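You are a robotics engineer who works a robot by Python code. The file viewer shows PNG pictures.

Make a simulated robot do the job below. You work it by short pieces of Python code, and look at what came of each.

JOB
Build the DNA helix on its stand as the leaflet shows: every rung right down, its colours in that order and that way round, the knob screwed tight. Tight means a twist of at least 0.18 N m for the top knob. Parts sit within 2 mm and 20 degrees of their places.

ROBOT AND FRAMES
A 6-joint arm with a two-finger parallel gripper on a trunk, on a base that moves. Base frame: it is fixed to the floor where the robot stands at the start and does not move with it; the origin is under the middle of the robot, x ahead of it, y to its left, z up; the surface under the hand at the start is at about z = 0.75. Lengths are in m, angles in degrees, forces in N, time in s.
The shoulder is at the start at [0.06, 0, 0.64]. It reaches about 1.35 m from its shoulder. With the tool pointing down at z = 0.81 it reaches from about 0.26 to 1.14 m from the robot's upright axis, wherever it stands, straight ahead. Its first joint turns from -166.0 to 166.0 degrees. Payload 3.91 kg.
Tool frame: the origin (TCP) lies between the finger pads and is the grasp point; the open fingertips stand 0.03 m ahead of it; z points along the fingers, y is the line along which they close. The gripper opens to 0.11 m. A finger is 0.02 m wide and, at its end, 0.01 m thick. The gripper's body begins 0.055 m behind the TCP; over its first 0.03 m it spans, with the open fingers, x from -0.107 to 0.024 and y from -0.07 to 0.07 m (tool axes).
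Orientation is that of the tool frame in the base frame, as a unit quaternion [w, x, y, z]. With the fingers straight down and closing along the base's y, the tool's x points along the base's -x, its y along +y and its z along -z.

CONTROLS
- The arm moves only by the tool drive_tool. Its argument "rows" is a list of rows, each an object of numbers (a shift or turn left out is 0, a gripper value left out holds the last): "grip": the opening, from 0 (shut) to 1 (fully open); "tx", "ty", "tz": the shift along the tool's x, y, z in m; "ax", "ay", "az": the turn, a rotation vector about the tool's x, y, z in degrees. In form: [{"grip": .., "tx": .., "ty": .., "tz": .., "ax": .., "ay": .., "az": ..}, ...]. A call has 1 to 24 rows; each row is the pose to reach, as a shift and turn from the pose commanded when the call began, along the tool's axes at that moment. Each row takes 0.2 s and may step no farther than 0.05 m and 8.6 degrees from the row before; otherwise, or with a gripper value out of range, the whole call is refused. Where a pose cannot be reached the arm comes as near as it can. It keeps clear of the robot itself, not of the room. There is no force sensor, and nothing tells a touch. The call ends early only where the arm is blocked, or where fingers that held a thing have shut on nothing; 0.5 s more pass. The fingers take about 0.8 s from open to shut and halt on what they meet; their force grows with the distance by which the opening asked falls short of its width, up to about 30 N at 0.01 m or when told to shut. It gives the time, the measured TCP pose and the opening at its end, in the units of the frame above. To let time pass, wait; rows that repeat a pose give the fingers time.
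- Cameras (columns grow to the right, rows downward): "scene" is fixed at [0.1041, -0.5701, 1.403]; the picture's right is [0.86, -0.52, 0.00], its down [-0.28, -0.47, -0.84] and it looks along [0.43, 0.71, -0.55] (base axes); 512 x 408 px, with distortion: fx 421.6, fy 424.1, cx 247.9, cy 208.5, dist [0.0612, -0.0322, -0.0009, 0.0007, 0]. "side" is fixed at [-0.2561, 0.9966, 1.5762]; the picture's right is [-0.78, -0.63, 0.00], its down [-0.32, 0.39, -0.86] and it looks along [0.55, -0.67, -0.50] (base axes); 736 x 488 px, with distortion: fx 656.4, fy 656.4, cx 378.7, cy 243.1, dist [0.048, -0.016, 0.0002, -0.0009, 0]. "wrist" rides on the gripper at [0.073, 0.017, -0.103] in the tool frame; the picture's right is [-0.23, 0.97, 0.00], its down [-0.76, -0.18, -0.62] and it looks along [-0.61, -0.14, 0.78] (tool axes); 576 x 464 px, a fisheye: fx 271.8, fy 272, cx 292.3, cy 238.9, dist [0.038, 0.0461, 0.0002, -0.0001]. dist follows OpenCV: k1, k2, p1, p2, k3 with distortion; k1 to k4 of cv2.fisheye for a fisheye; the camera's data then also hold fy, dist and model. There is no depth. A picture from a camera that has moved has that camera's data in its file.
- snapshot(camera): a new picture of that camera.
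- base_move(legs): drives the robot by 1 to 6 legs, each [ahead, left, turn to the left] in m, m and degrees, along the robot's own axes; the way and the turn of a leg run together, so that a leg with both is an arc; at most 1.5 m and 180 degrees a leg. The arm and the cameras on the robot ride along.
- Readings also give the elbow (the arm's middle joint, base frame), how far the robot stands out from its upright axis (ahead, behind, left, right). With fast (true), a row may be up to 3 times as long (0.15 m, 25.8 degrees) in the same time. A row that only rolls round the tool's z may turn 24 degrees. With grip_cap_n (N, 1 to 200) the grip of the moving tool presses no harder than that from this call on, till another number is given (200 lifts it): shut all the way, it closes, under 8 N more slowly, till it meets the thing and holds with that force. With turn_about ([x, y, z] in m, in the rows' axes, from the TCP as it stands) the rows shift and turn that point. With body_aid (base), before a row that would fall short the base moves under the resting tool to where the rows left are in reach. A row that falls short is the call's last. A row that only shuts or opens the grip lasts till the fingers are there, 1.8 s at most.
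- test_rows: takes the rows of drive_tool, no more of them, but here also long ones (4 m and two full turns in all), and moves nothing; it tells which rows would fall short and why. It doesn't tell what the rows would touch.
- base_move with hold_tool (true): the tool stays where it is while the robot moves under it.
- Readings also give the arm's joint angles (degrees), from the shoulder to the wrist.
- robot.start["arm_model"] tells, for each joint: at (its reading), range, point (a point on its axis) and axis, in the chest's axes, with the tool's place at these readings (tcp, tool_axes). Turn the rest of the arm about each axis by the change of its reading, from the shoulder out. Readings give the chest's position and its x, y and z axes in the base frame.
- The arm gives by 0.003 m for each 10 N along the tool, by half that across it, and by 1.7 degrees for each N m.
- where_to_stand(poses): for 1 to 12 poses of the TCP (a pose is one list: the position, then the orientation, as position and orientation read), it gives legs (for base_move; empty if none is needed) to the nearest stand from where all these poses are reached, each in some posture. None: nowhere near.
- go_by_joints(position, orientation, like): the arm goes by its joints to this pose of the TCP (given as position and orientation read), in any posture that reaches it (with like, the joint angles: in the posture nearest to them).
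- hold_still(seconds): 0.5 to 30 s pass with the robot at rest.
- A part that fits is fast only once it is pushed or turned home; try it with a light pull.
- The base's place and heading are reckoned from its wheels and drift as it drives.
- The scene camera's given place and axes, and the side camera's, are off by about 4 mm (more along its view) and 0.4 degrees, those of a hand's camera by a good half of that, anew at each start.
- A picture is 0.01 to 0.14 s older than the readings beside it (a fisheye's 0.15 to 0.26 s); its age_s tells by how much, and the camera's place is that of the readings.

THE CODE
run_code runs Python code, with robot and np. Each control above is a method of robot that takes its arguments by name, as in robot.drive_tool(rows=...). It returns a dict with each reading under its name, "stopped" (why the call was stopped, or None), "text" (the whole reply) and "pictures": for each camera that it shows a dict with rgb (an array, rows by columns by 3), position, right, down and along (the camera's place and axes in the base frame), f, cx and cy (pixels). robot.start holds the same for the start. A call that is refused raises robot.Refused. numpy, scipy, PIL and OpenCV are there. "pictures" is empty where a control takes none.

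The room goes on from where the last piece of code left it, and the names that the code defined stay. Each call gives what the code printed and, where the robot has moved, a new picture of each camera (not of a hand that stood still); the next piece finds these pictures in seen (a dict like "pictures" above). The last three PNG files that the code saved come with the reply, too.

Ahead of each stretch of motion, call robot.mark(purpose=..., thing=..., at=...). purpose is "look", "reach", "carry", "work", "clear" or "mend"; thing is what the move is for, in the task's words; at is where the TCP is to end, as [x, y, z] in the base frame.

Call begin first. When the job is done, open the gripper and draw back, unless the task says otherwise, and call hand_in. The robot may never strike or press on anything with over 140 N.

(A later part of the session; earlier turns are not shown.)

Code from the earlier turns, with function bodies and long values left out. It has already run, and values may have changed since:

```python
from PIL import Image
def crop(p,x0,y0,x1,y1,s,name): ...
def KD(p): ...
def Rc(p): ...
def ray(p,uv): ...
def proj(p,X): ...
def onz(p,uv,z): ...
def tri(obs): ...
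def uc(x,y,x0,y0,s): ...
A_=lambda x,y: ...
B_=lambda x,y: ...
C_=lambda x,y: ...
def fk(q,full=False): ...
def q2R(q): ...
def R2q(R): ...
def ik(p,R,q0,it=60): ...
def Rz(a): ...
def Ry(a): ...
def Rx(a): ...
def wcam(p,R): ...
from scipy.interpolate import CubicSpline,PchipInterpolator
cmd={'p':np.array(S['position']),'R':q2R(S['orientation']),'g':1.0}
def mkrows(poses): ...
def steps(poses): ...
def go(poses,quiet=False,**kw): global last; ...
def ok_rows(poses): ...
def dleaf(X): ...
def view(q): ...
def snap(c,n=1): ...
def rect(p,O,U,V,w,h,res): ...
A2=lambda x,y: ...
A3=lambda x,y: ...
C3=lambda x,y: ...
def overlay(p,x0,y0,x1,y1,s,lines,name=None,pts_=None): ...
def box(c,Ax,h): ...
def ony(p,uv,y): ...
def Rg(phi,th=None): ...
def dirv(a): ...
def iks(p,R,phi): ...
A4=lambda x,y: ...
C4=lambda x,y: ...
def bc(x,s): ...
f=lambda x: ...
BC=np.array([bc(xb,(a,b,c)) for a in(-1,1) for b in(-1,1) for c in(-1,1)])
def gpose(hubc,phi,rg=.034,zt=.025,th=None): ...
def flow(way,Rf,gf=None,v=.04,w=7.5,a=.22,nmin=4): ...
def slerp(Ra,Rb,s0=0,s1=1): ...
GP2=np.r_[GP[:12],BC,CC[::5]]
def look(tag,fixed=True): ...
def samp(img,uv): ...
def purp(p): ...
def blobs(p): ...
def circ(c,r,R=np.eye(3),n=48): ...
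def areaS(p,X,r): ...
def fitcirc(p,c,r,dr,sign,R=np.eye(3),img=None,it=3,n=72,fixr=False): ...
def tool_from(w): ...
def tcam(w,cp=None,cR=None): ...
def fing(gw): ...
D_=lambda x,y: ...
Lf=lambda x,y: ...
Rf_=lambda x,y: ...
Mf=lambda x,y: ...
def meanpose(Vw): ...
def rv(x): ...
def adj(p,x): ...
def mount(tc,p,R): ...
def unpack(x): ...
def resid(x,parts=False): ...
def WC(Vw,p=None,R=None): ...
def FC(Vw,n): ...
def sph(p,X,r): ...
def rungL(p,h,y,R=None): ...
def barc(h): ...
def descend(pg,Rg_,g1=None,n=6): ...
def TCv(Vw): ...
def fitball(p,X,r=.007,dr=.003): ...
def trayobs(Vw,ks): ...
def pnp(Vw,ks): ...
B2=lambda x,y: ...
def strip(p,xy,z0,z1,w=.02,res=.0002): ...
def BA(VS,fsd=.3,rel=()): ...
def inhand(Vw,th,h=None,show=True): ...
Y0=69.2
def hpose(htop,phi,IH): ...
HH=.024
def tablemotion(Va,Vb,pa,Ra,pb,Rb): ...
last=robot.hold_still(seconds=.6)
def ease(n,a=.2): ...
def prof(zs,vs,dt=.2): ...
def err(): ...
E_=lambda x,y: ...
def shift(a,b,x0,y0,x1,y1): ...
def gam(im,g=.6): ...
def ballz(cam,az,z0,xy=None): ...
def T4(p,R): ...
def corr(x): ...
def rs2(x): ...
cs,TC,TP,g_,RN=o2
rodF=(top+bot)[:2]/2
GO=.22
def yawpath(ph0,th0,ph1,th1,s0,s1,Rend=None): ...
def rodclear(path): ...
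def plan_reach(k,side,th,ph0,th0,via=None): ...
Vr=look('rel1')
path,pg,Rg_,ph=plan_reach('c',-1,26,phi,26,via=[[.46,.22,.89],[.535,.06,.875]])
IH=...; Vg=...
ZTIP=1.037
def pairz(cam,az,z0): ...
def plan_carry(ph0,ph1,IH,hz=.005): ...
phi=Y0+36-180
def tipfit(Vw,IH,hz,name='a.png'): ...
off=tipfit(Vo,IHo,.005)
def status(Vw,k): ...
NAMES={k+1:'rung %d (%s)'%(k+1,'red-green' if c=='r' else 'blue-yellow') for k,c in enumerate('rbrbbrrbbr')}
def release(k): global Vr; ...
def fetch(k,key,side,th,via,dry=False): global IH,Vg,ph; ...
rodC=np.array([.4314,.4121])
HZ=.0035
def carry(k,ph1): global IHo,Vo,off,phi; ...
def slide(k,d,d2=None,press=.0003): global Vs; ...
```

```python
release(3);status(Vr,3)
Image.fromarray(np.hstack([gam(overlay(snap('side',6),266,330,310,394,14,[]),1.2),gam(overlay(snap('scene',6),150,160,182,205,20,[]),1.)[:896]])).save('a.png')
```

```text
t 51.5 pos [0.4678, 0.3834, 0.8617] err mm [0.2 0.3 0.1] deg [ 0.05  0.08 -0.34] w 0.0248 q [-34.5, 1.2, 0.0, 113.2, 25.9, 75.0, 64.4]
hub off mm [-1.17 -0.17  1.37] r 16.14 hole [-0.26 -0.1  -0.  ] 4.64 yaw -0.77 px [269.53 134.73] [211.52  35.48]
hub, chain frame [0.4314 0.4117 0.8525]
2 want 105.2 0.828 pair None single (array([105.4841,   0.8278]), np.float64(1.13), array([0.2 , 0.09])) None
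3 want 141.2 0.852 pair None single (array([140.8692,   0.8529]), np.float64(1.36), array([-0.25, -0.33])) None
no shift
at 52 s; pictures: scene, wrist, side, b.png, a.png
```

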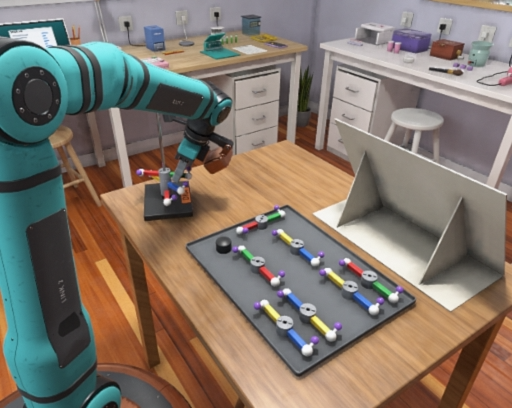

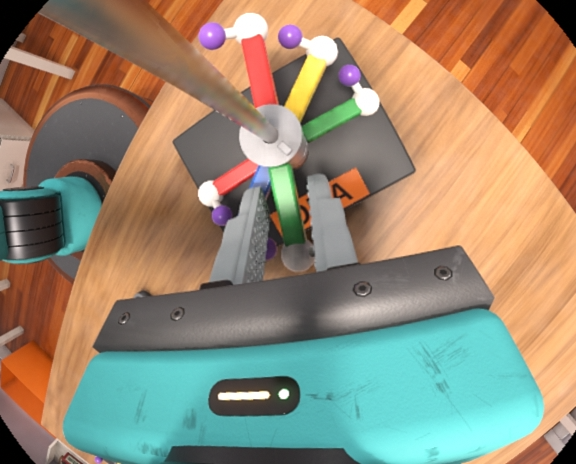

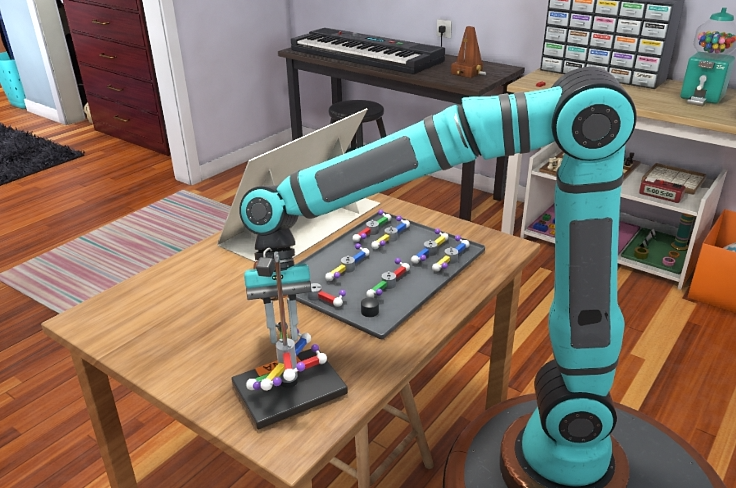

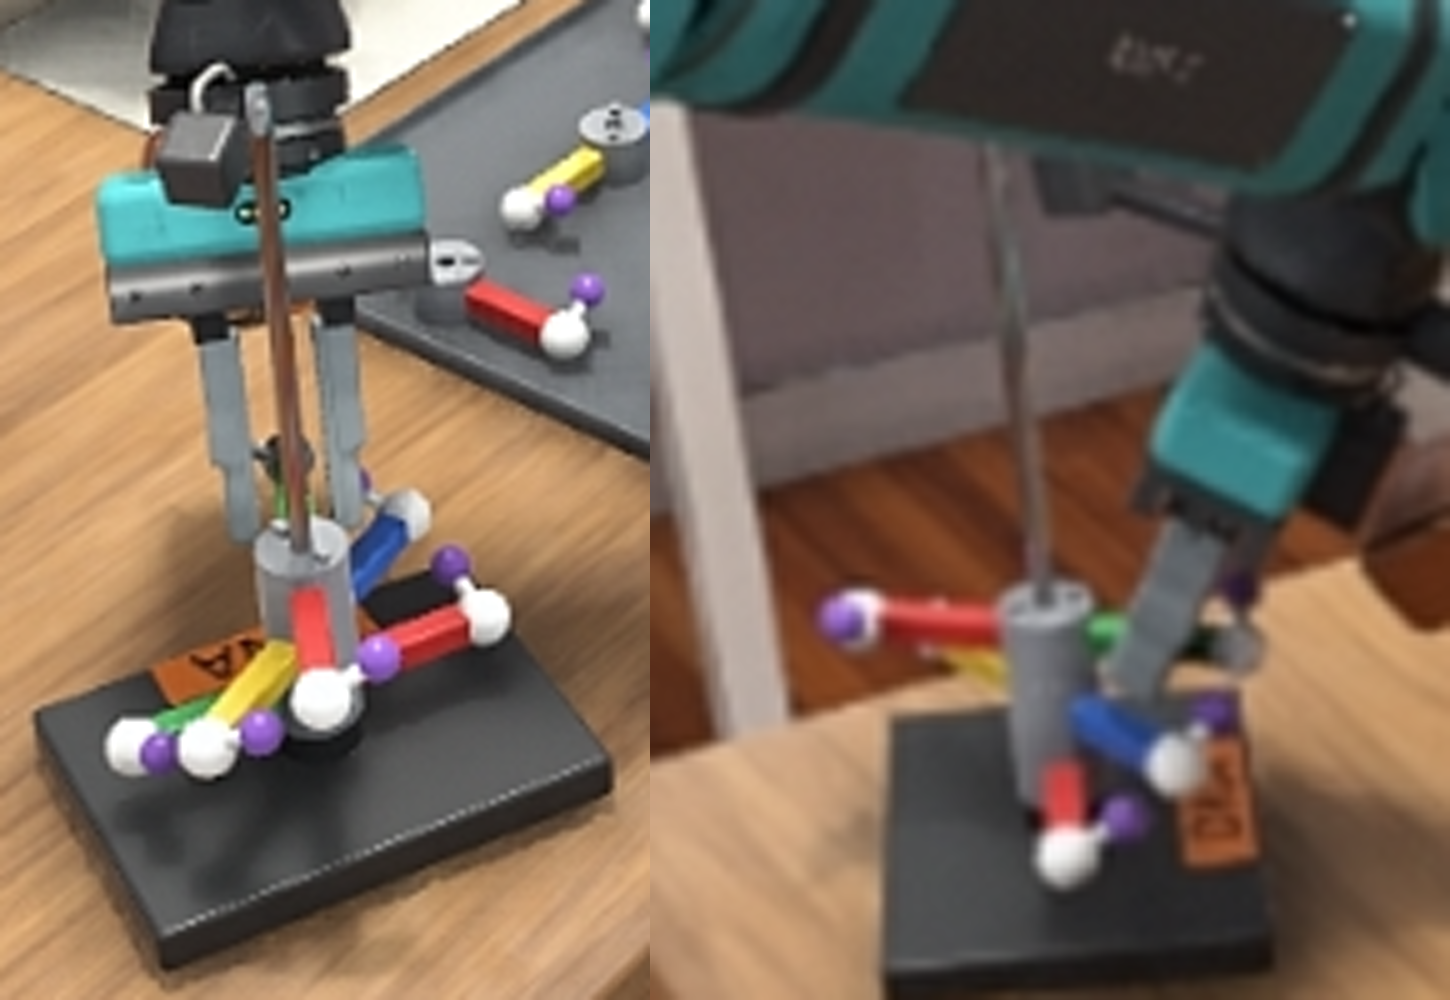

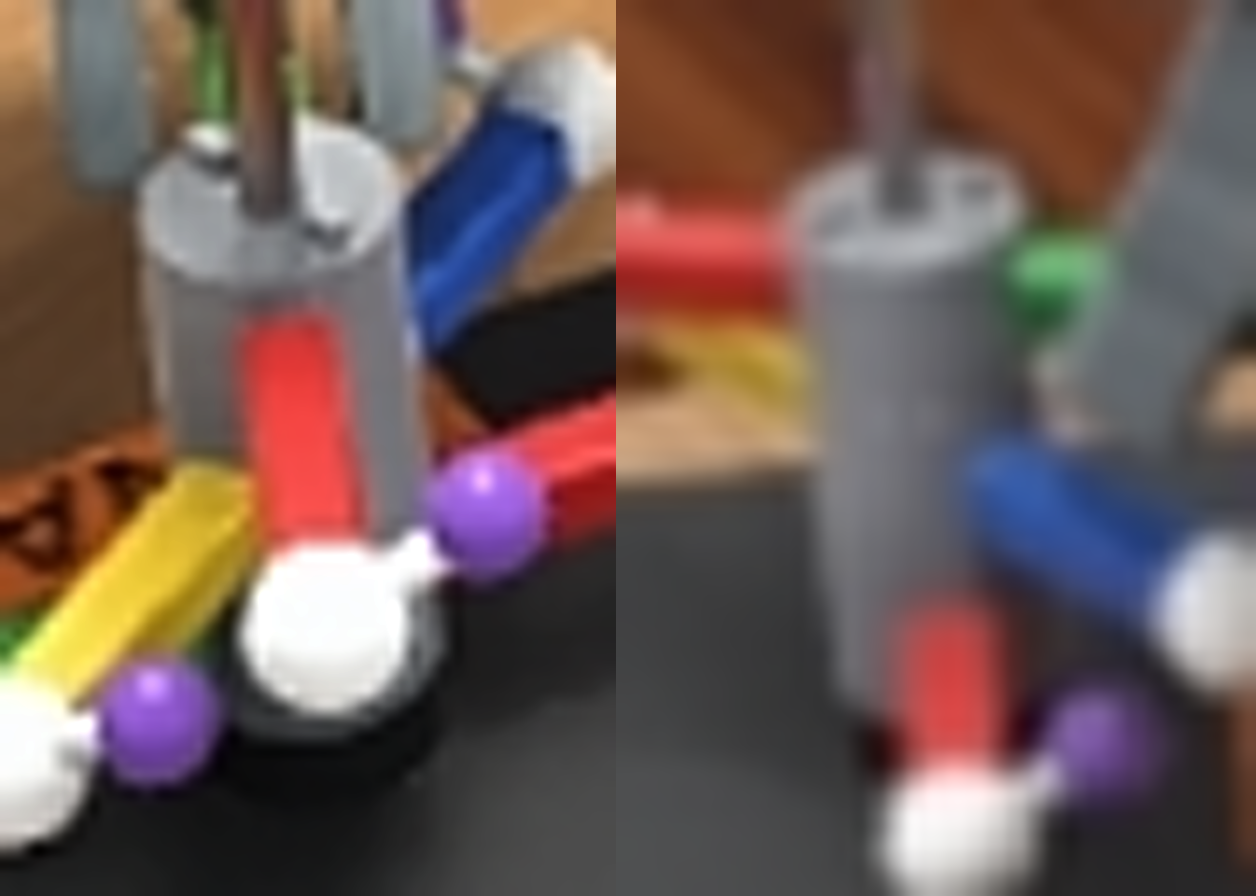

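```python
fetch(4,'g',1,26,[[.49,.25,.92],[.455,-.02,.885]])
```

```text
27 every row is in reach rod [0.011 0.013 0.016 0.022 0.031 0.048 0.065 0.093] leaflet 0.182 box low [0.871 0.859 0.84  0.82  0.804 0.793 0.785 0.783 0.782]
t 58.7 pos [0.4472, -0.0862, 0.7883] err mm [-0.6  1.6  0.8] deg [ 0.09 -0.11 -0.18] w 0.0109 q [-0.4, -14.7, 0.0, 136.8, -30.2, 60.5, -75.9]
read-cmd mm [-0.7  0.7  0.3] deg [ 0.11 -0.11 -0.12]
hub off mm [-0.95  0.02 -0.13] r 16.14 hole [-0.03 -0.04 -0.  ] 4.31 yaw -1.17 px [270.51 135.49] [213.63  36.49]
2 want 105.2 0.828 pair (array([104.567 ,   0.8283,   0.0011]), array([ 0. , -0.3, -0. ,  0.3])) single (array([105.5335,   0.8279]), np.float64(1.12), array([0.23, 0.07])) (array([283.4377,   0.8294]), np.float64(0.87), array([ 1.04, -0.52]))
3 want 141.2 0.852 pair (array([140.3964,   0.8529,   0.0006]), array([ 0.,  0., -0., -0.])) single (array([140.9033,   0.8528]), np.float64(1.34), array([-0.22, -0.31])) (array([319.8845,   0.8527]), np.float64(0.97), array([ 0.76, -0.59]))
tip (0.999, array([-0.01, -0.03], dtype=float32)) plate (0.988, array([ 0.05, -0.  ], dtype=float32))
at 59 s; pictures: scene, wrist, side, b.png
```

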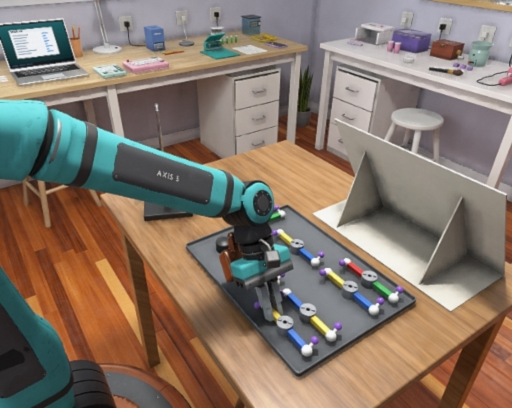

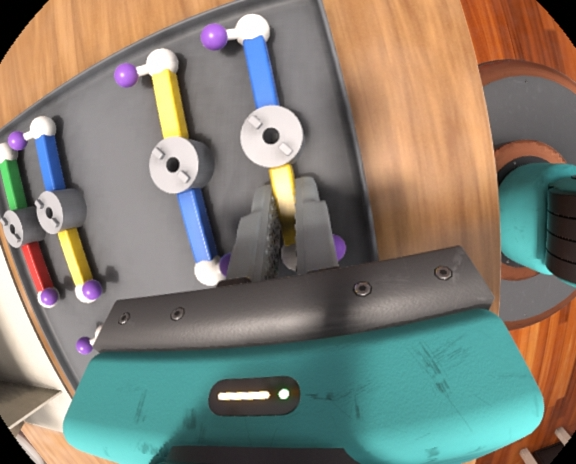

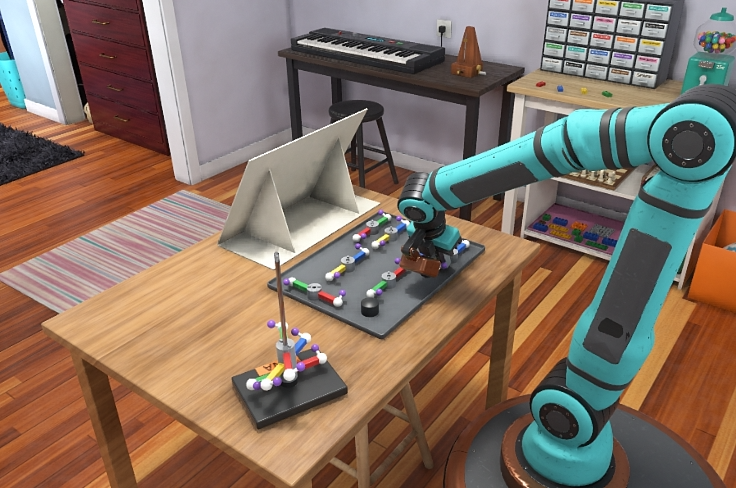

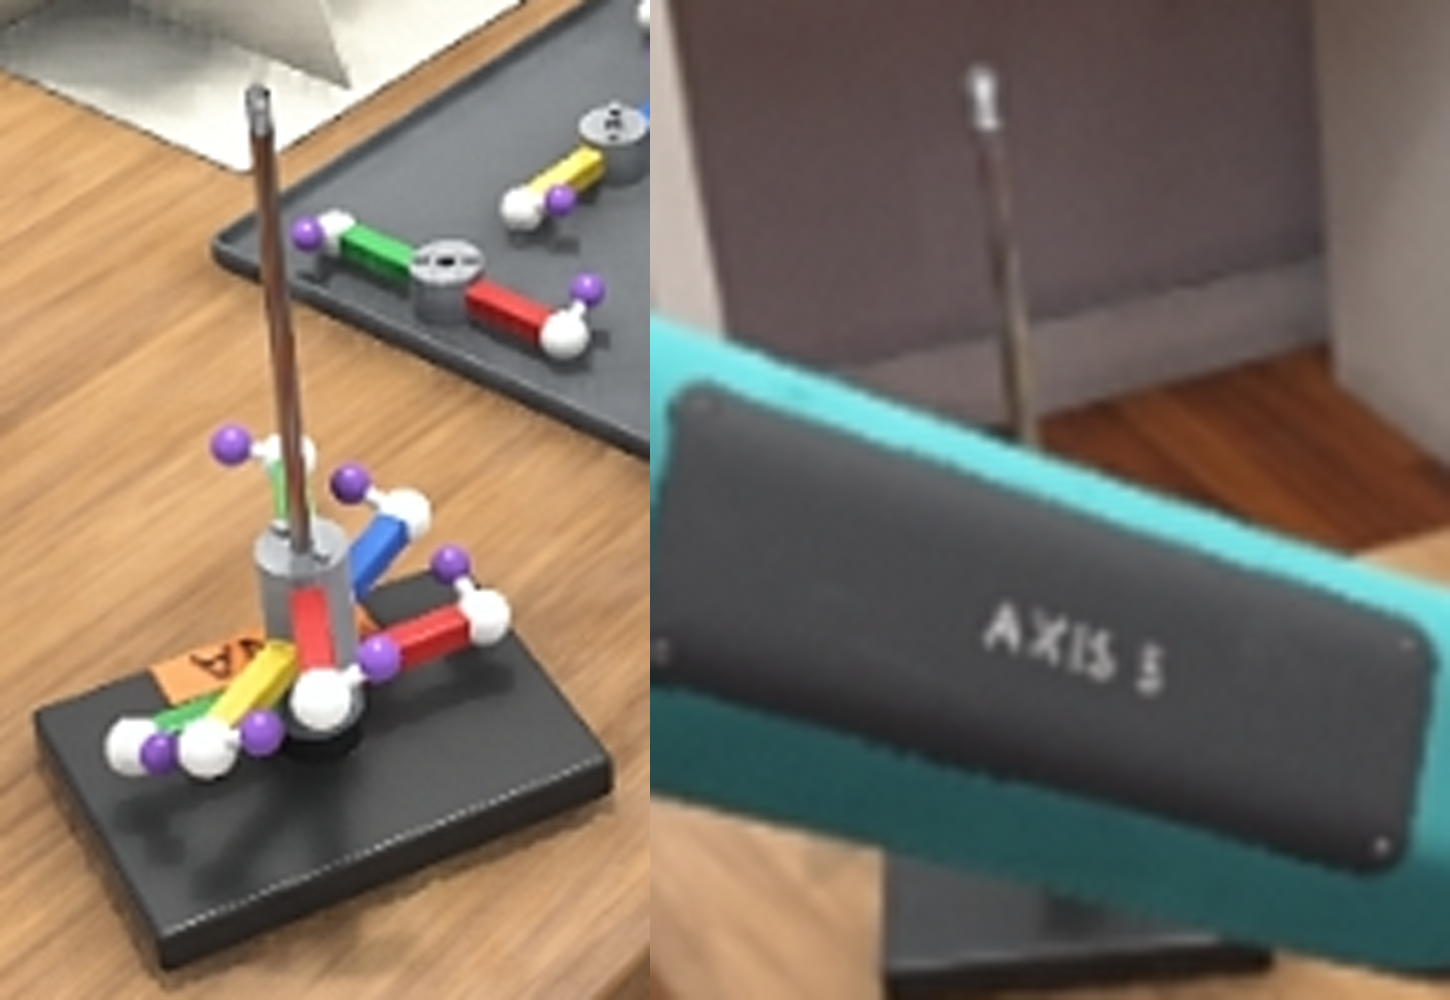

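```python
def curve(W):
    W=np.array(W,float);d=np.r_[0,np.cumsum(np.linalg.norm(np.diff(W,axis=0),axis=1))];sp=PchipInterpolator(d/d[-1],W);u=np.linspace(0,1,600);X=sp(u)
    L=np.r_[0,np.cumsum(np.linalg.norm(np.diff(X,axis=0),axis=1))];return (lambda s:sp(np.interp(s*L[-1],L,u))),L[-1]
def trap(x,a):
    t=np.linspace(0,1,2001);v=np.minimum(1,np.minimum(t/a,(1-t)/a));s=np.cumsum(v);s/=s[-1];return np.interp(x,t,s)
def timed(W,Rf,l0,l1,h=np.zeros(3),gf=None):
    c,L=curve(W);tt=np.linspace(0,1,500);ss=trap(tt,.26);t0,t1=np.interp([l0/L,1-l1/L],ss,tt)
    for n in range(5,60):
        t=np.minimum(1,np.arange(1,n+1)/(n-.8));s=trap(t,.26);u=trap((t-t0)/(t1-t0),.12)
        ps=[(c(a)-Rf(b)@h,Rf(b),None if gf is None else gf(b)) for a,b in zip(s,u)];m=steps(ps).max(0)
        if m[0]<=.046 and m[1]<=8.45:return ps
def plan_carry(ph0,ph1,IH,hz=.005):
    pe,Re=hpose(np.r_[rodC,ZTIP+hz+HH],ph1,IH);h0=cmd['p']+cmd['R']@IH['h'];h1=pe+Re@IH['h']
    dd=np.r_[(h1-h0)[:2],0];D=np.linalg.norm(dd);dd/=D
    W=[h0,h0+[0,0,.07]+dd*.002,h0+dd*D*.3+[0,0,.21],h1-dd*.09+[0,0,.013],h1-dd*.02+[0,0,.009],h1]
    return timed(W,yawpath(ph0,IH['th'],ph1,IH['th'],0,1,Re),.04,.008,IH['h'])
def plan_reach(k,side,th,ph0,th0,via=None):
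    h,y=RN[k];ph=y if side>0 else y-180
    pg,Rg_=gpose(barc(h)-[0,0,.0007],ph,th=th);a=cmd['p']
    W=[a,a-cmd['R'][:,2]*.05]+([] if via is None else via)+[pg+[0,0,.06],pg+[0,0,.02],pg]
    return timed(W,yawpath(ph0,th0,ph,th,0,1),.035,.035),pg,Rg_,ph
def carry(k,ph1):
    global Vo,IHo,off,phi
    IH['yaw']=(IH['yaw']-.5)/2;path=plan_carry(ph,ph1,IH,HZ);t=ok_rows(path[-24:]);cl=rodclear(path);lf=min(dleaf(p[0]+GP2@p[1].T).min() for p in path);print(len(path),t,cl.min(),round(lf,3))
    if t.startswith('every') and cl.min()>.015 and lf>.025:
        phi=ph1;robot.mark(purpose='carry',thing=NAMES[k],at=hpose(np.r_[rodC,.804+HH*(k-1)],ph1,IH)[0].tolist())
        go(path);Vo=look('over%d'%k);err();IHo=inhand(Vo,IH['th']);off=tipfit(Vo,IHo,HZ)
rodC=np.array([.4317,.4114]);HZ=.004
carry(4,Y0+108-180)
```

```text
21 every row is in reach 0.03 0.225
t 63.5 pos [0.4775, 0.4119, 1.0756] err mm [-0.1  2.1  0. ] deg [0.04 0.13 0.08] w 0.0109 q [-38.8, 5.1, 0.0, 85.9, 17.5, 108.2, 43.4]
read-cmd mm [-0.2  0.8  0.3] deg [0.01 0.07 0.06]
hub off mm [-0.69  0.   -0.03] r 16.1 hole [-0.02 -0.05  0.  ] 4.31 yaw -0.95 px [270.54 135.96] [213.22  37.08]
tip off (rung axes) mm [-0.5 -0.   0. ] base [-0.5   0.02  0.  ] fit 6.9 [ 57. 124.  47.  66.]
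at 64 s; pictures: scene, wrist, side, a.png
```

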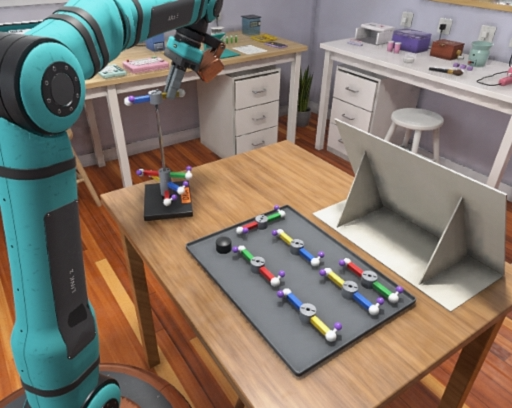

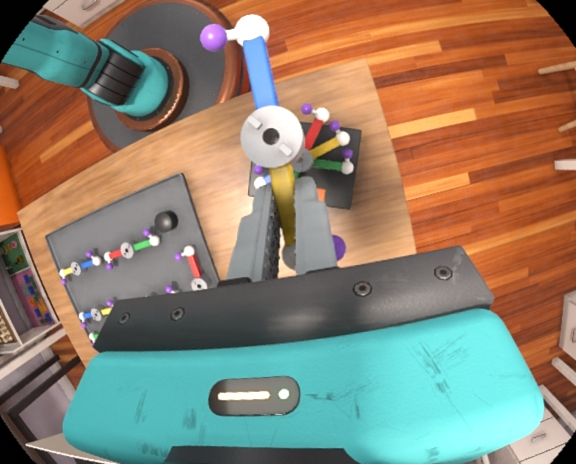

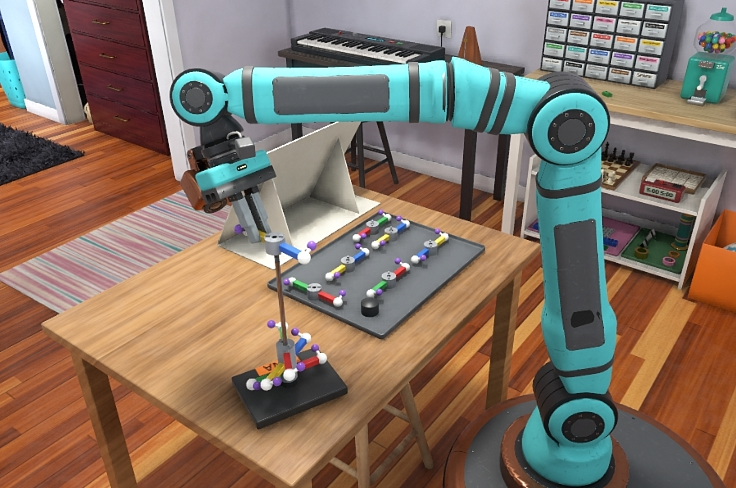

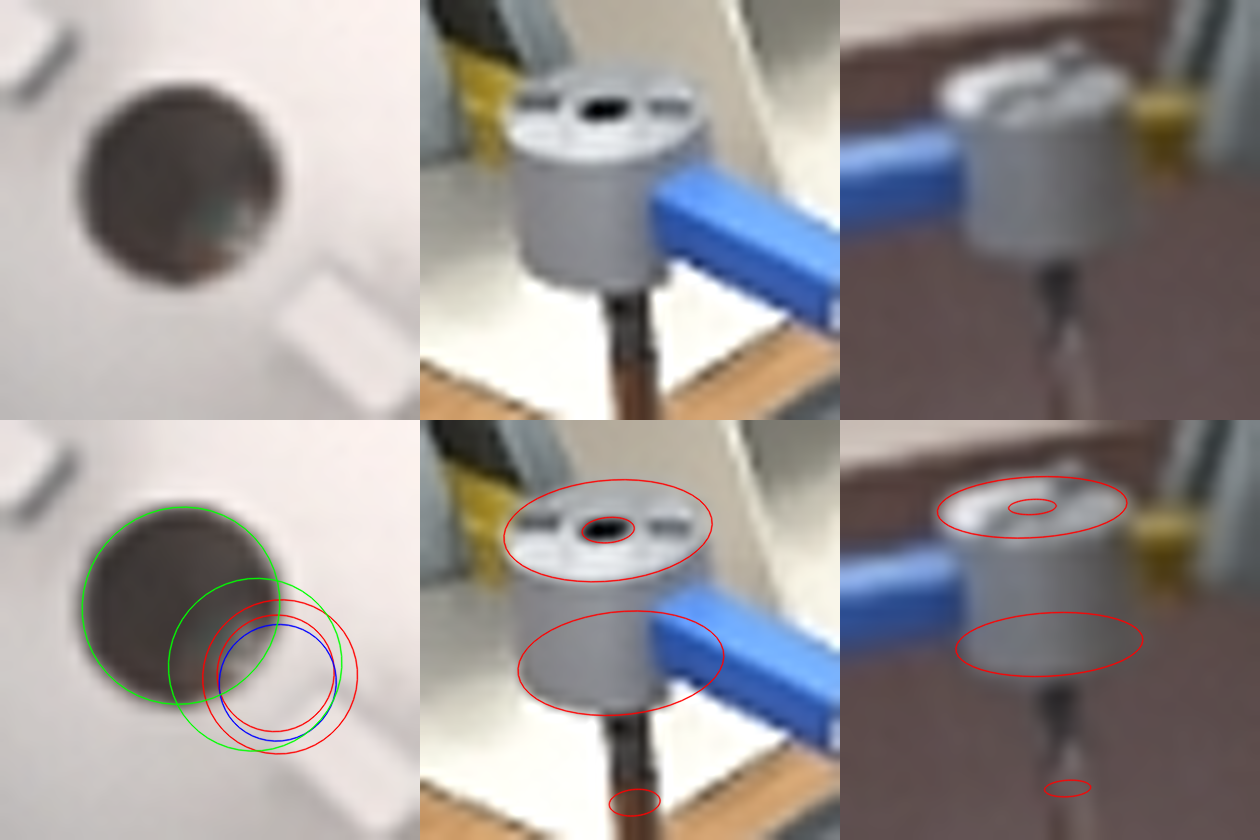

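```python
slide(4,[-.0004,-.0001,0],[-.0003,.0001,0],press=0)
```

```text
t 67.2 pos [0.4768, 0.4102, 0.8871] err mm [-0.5  0.3  0.6] deg [ 0.12  0.01 -0.06] w 0.0109 q [-38.8, 7.0, 0.0, 103.5, 16.7, 89.6, 37.7]
read-cmd mm [-0.1 -0.4  0.9] deg [ 0.14 -0.   -0.1 ]
hub off mm [-0.71 -0.06 -0.  ] r 16.13 hole [-0.4  -0.03 -0.  ] 4.73 yaw -0.99 px [270.4  135.94] [213.15  37.02]
3 want 141.2 0.852 pair None single (array([141.1743,   0.8528]), np.float64(1.34), array([-0.05, -0.39])) None
4 want 177.2 0.876 pair (array([176.9037,   0.876 ,   0.    ]), array([ 0.1,  0.1, -0.1, -0.1])) single (array([176.5916,   0.8766]), np.float64(1.14), array([-0.22, -0.02])) (array([356.6251,   0.8756]), np.float64(0.69), array([ 0.24, -0.01]))
tip (0.505, array([-1.11, -0.26], dtype=float32)) plate (0.98, array([ 0.1 , -0.08], dtype=float32))
at 67 s; pictures: scene, wrist, side, b.png
```

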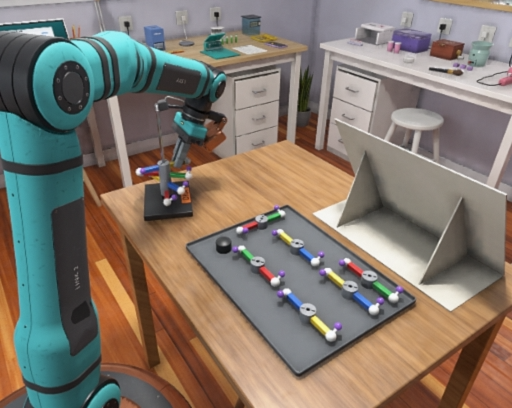

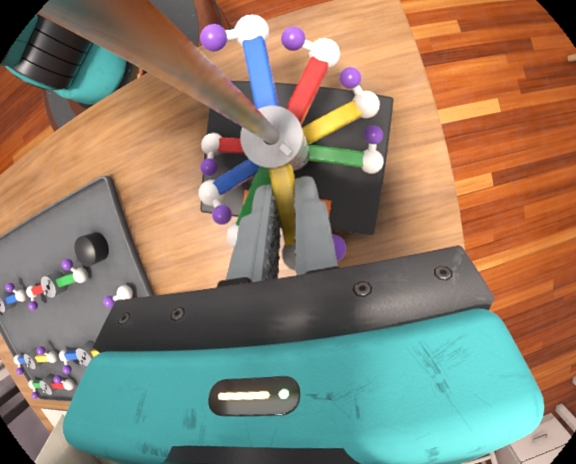

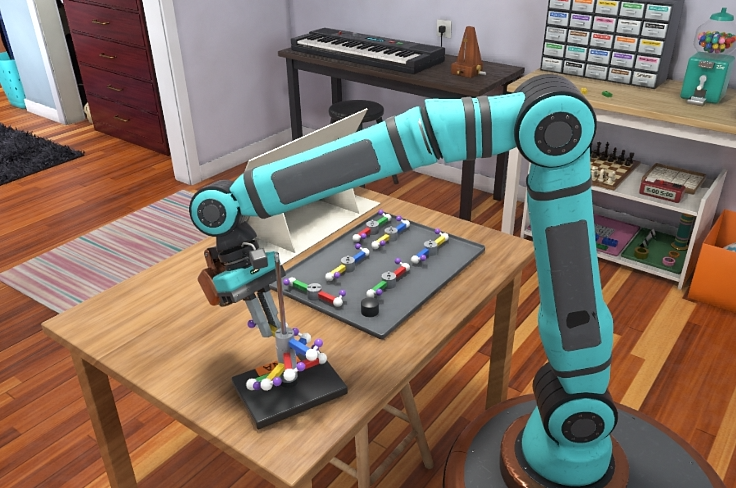

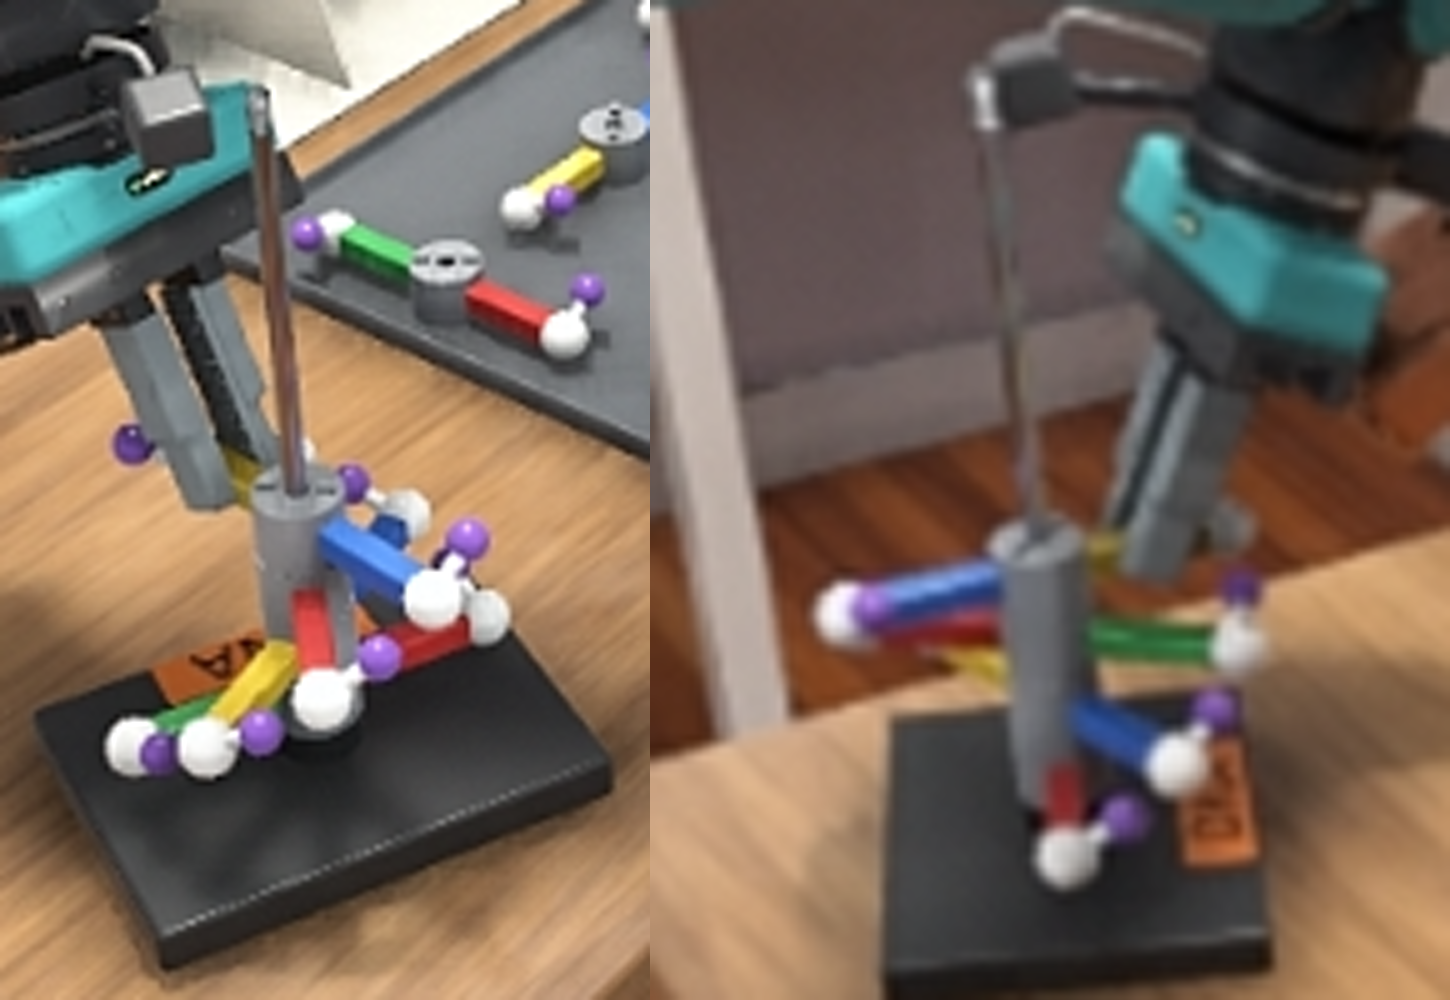

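```python
def foreclear(path,q0=None):
    q=np.array(last['joint angles'] if q0 is None else q0,float);out=[];Qs=[]
    for P in path:
        q,e=ik(P[0],P[1],q);J=fk(q,True)[2];seg=np.r_[np.linspace(J[3],J[4],10),np.linspace(J[4],J[5],40),np.linspace(J[5],J[6],8)]
        out.append(np.linalg.norm(seg-np.c_[np.tile(rodF,(len(seg),1)),np.minimum(seg[:,2],1.037)],axis=1).min());Qs.append(q.copy())
    return np.array(out).round(3),np.array(Qs)
for k,phk,ths in((5,33.2,(21,23,24)),(6,69.2,(12,16,20)),(7,105.2,(8,12,16)),(8,141.2,(8,12)),(9,-2.8,(8,12)),(10,33.2,(8,12))):
    for th in ths:
        P=gpose(np.r_[rodF,.792+HH*(k-1)],phk,th=th);q,_=iks(*P,phk);qt,_=iks(*gpose(np.r_[rodF,1.066],phk,th=th),phk)
        print(k,th,'rod',rodclear([P]),'fore',foreclear([P],q)[0],'j6 top',qt[5].round(1))
release(4)
fetch(5,'i',1,23,[[.55,.30,.935],[.61,.0,.885]])
```

```text
5 21 rod [0.006] fore [0.091] j6 top 111.8
5 23 rod [0.007] fore [0.096] j6 top 113.6
5 24 rod [0.008] fore [0.099] j6 top 114.5
6 12 rod [0.023] fore [0.074] j6 top 103.1
6 16 rod [0.022] fore [0.083] j6 top 106.7
6 20 rod [0.021] fore [0.092] j6 top 110.3
7 8 rod [0.023] fore [0.08] j6 top 96.4
7 12 rod [0.026] fore [0.087] j6 top 98.9
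7 16 rod [0.026] fore [0.094] j6 top 101.3
8 8 rod [0.024] fore [0.099] j6 top 91.8
8 12 rod [0.026] fore [0.104] j6 top 92.1
9 8 rod [0.026] fore [0.12] j6 top 97.2
9 12 rod [0.026] fore [0.123] j6 top 99.9
10 8 rod [0.026] fore [0.141] j6 top 99.6
10 12 rod [0.026] fore [0.144] j6 top 103.4
t 68.2 pos [0.4765, 0.4107, 0.8866] err mm [-0.8  0.8  0.1] deg [ 0.01  0.01 -0.04] w 0.0249 q [-38.8, 7.0, 0.0, 103.5, 16.7, 89.7, 37.8]
hub off mm [-0.71 -0.31  0.09] r 16.16 hole [-0.27 -0.09  0.  ] 4.68 yaw -1.01 px [269.89 136.03] [212.69  37.07]
hub, chain frame [0.4316 0.4112 0.8762]
20 every row is in reach rod [0.011 0.015 0.027 0.05  0.071 0.105 0.132 0.168] leaflet 0.128 box low [0.898 0.887 0.876 0.862 0.834 0.809 0.794 0.788 0.788]
t 73.6 pos [0.6204, -0.0797, 0.7867] err mm [-0.6  0.8 -1.1] deg [ 0.08 -0.26  0.05] w 0.0112 q [0.0, 1.9, 0.0, 120.3, -26.9, 59.5, -78.0]
read-cmd mm [-1.2 -0.1 -1.1] deg [ 0.03 -0.17  0.01]
hub off mm [ 0.22 -0.23  0.34] r 16.13 hole [-0.03 -0.   -0.  ] 4.31 yaw -0.61 px [270.   138.54] [208.96  35.78]
3 want 141.2 0.852 pair (array([139.6222,   0.8543,   0.0014]), array([-0.2, -0.5,  0.2,  0.5])) single (array([141.057 ,   0.8529]), np.float64(1.33), array([-0.13, -0.38])) (array([318.5543,   0.8552]), np.float64(0.48), array([ 1.46, -1.92]))
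4 want 177.2 0.876 pair (array([175.7972,   0.8761,  -0.0002]), array([ 0.2,  0.1, -0.2, -0.1])) single (array([175.1616,   0.8769]), np.float64(1.24), array([-0.73,  0.4 ])) (array([355.7097,   0.8757]), np.float64(0.99), array([ 0.59, -0.4 ]))
tip (0.999, array([0.01, 0.01], dtype=float32)) plate (0.987, array([ 0.05, -0.  ], dtype=float32))
at 74 s; pictures: scene, wrist, side, b.png
```

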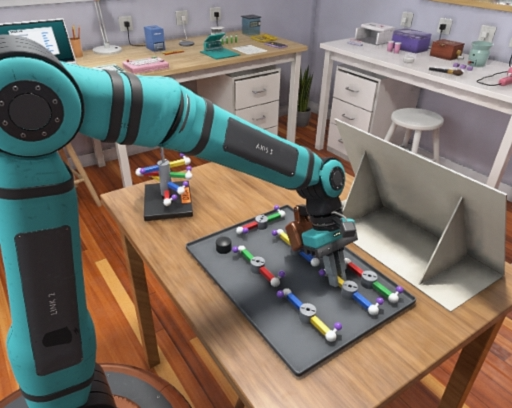

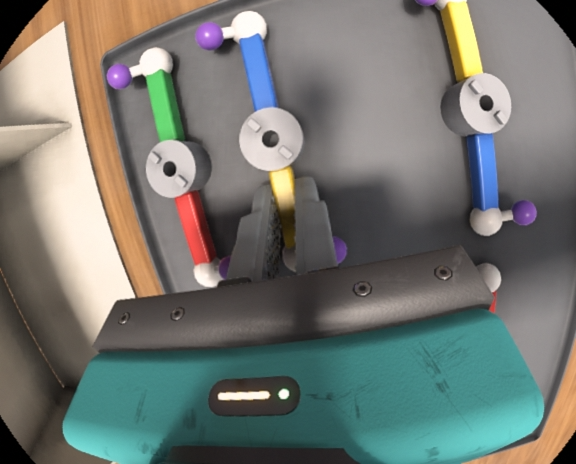

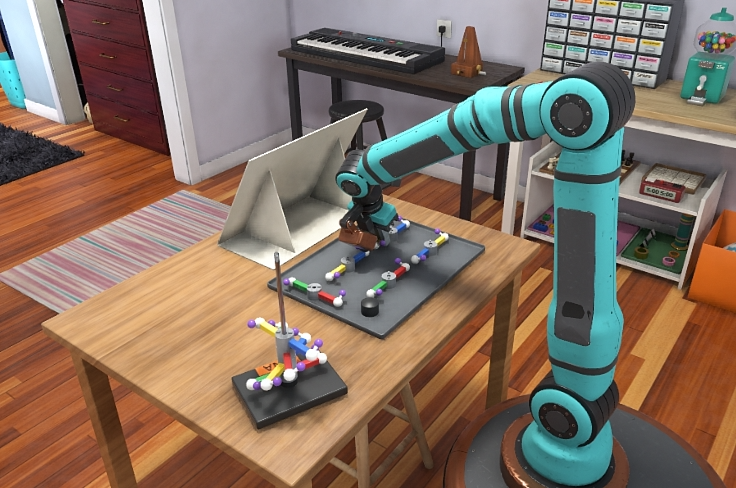

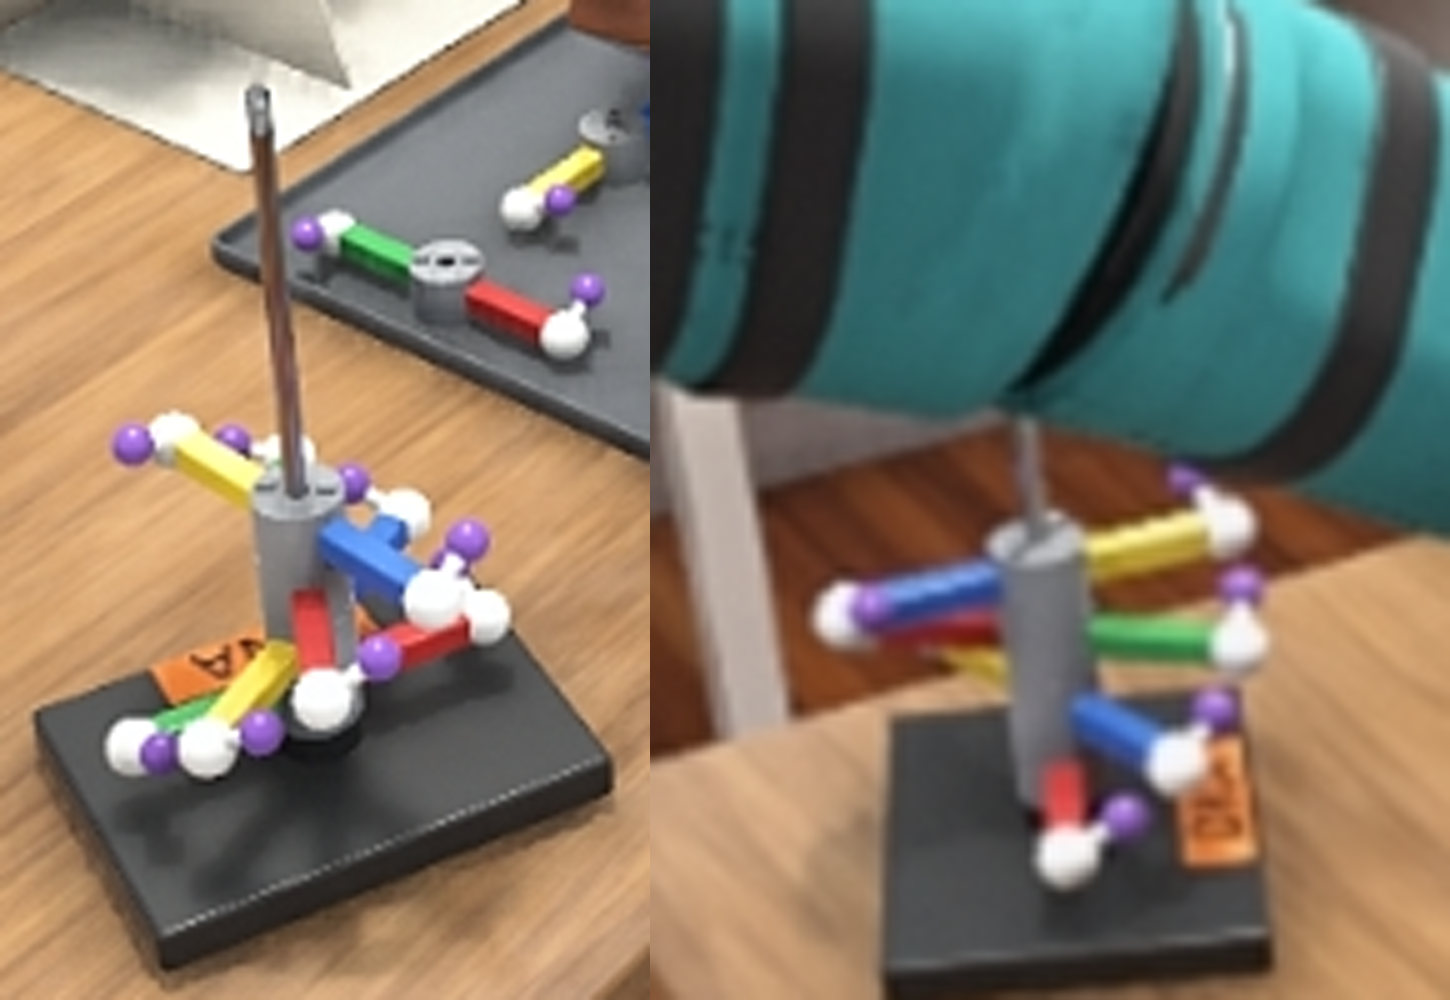

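```python
rodC=np.array([.4315,.4112])
carry(5,Y0+144-180-.3)
```

```text
22 every row is in reach 0.028 0.131
t 78.8 pos [0.4669, 0.4367, 1.0757] err mm [-0.8  1.3  0. ] deg [-0.16 -0.03  0.15] w 0.0112 q [-45.5, 7.6, 0.0, 82.4, 4.8, 112.4, 12.8]
read-cmd mm [-0.7  0.9  0.3] deg [-0.13  0.03  0.21]
hub off mm [ 0.34 -0.24  0.39] r 16.05 hole [ 0.02  0.03 -0.  ] 4.32 yaw -0.81 px [270.02 138.77] [209.3   35.69]
tip off (rung axes) mm [0.4 0.3 0. ] base [0.17 0.47 0.  ] fit 16.0 [ 48.  50.  27. 123.]
at 79 s; pictures: scene, wrist, side, a.png
```

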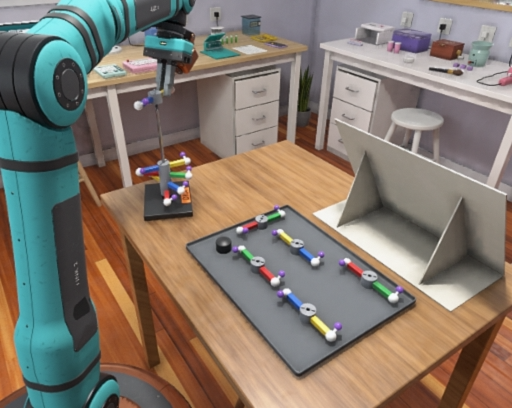

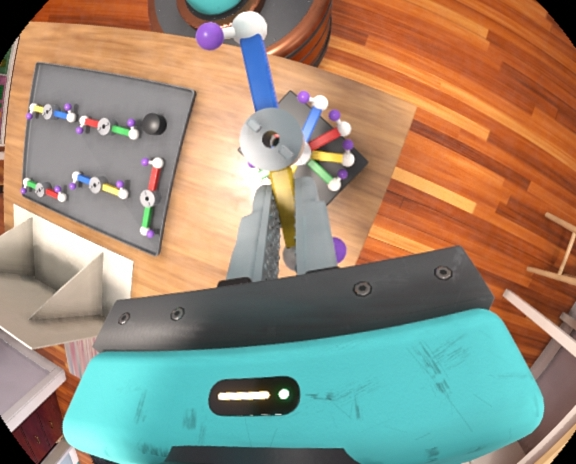

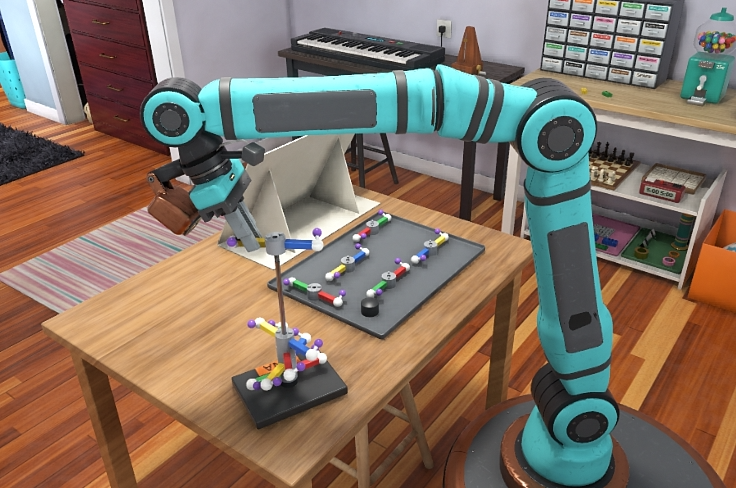

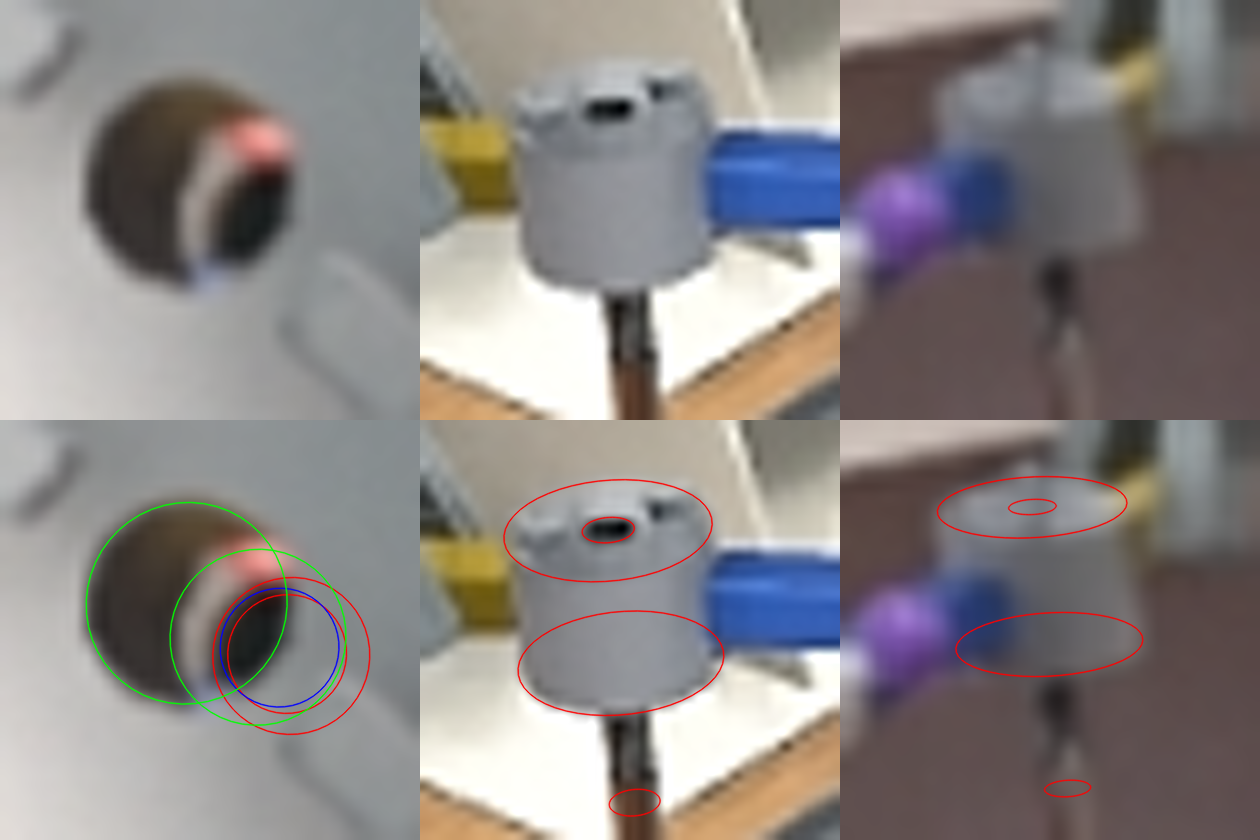

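```python
slide(5,[.0001,.0003,0],[0,.0002,0],press=0)
```

```text
t 82.1 pos [0.4682, 0.4371, 0.9121] err mm [0.5 1.5 1.5] deg [ 0.03 -0.11 -0.24] w 0.0112 q [-45.3, 8.6, 0.0, 98.4, 4.7, 95.2, 11.7]
read-cmd mm [-0.5  0.1  1.4] deg [ 0.01 -0.06 -0.27]
hub off mm [ 0.36 -0.22  0.16] r 16.13 hole [-0.08 -0.09  0.  ] 4.56 yaw -0.83 px [270.13 138.83] [209.54  35.86]
4 want 177.2 0.876 pair None single (array([174.6275,   0.8767]), np.float64(1.2), array([-0.91,  0.72])) None
5 want 213.2 0.9 pair (array([213.1762,   0.9012,   0.0011]), array([ 0.1, -0. , -0.1,  0. ])) single (array([207.4093,   0.9062]), np.float64(1.05), array([ 0.57, -0.63])) (array([384.2633,   0.8936]), np.float64(1.0), array([ 0.69, -0.69]))
tip (0.499, array([0.65, 9.41], dtype=float32)) plate (0.877, array([ 0.09, -0.1 ], dtype=float32))
at 82 s; pictures: scene, wrist, side, b.png
```

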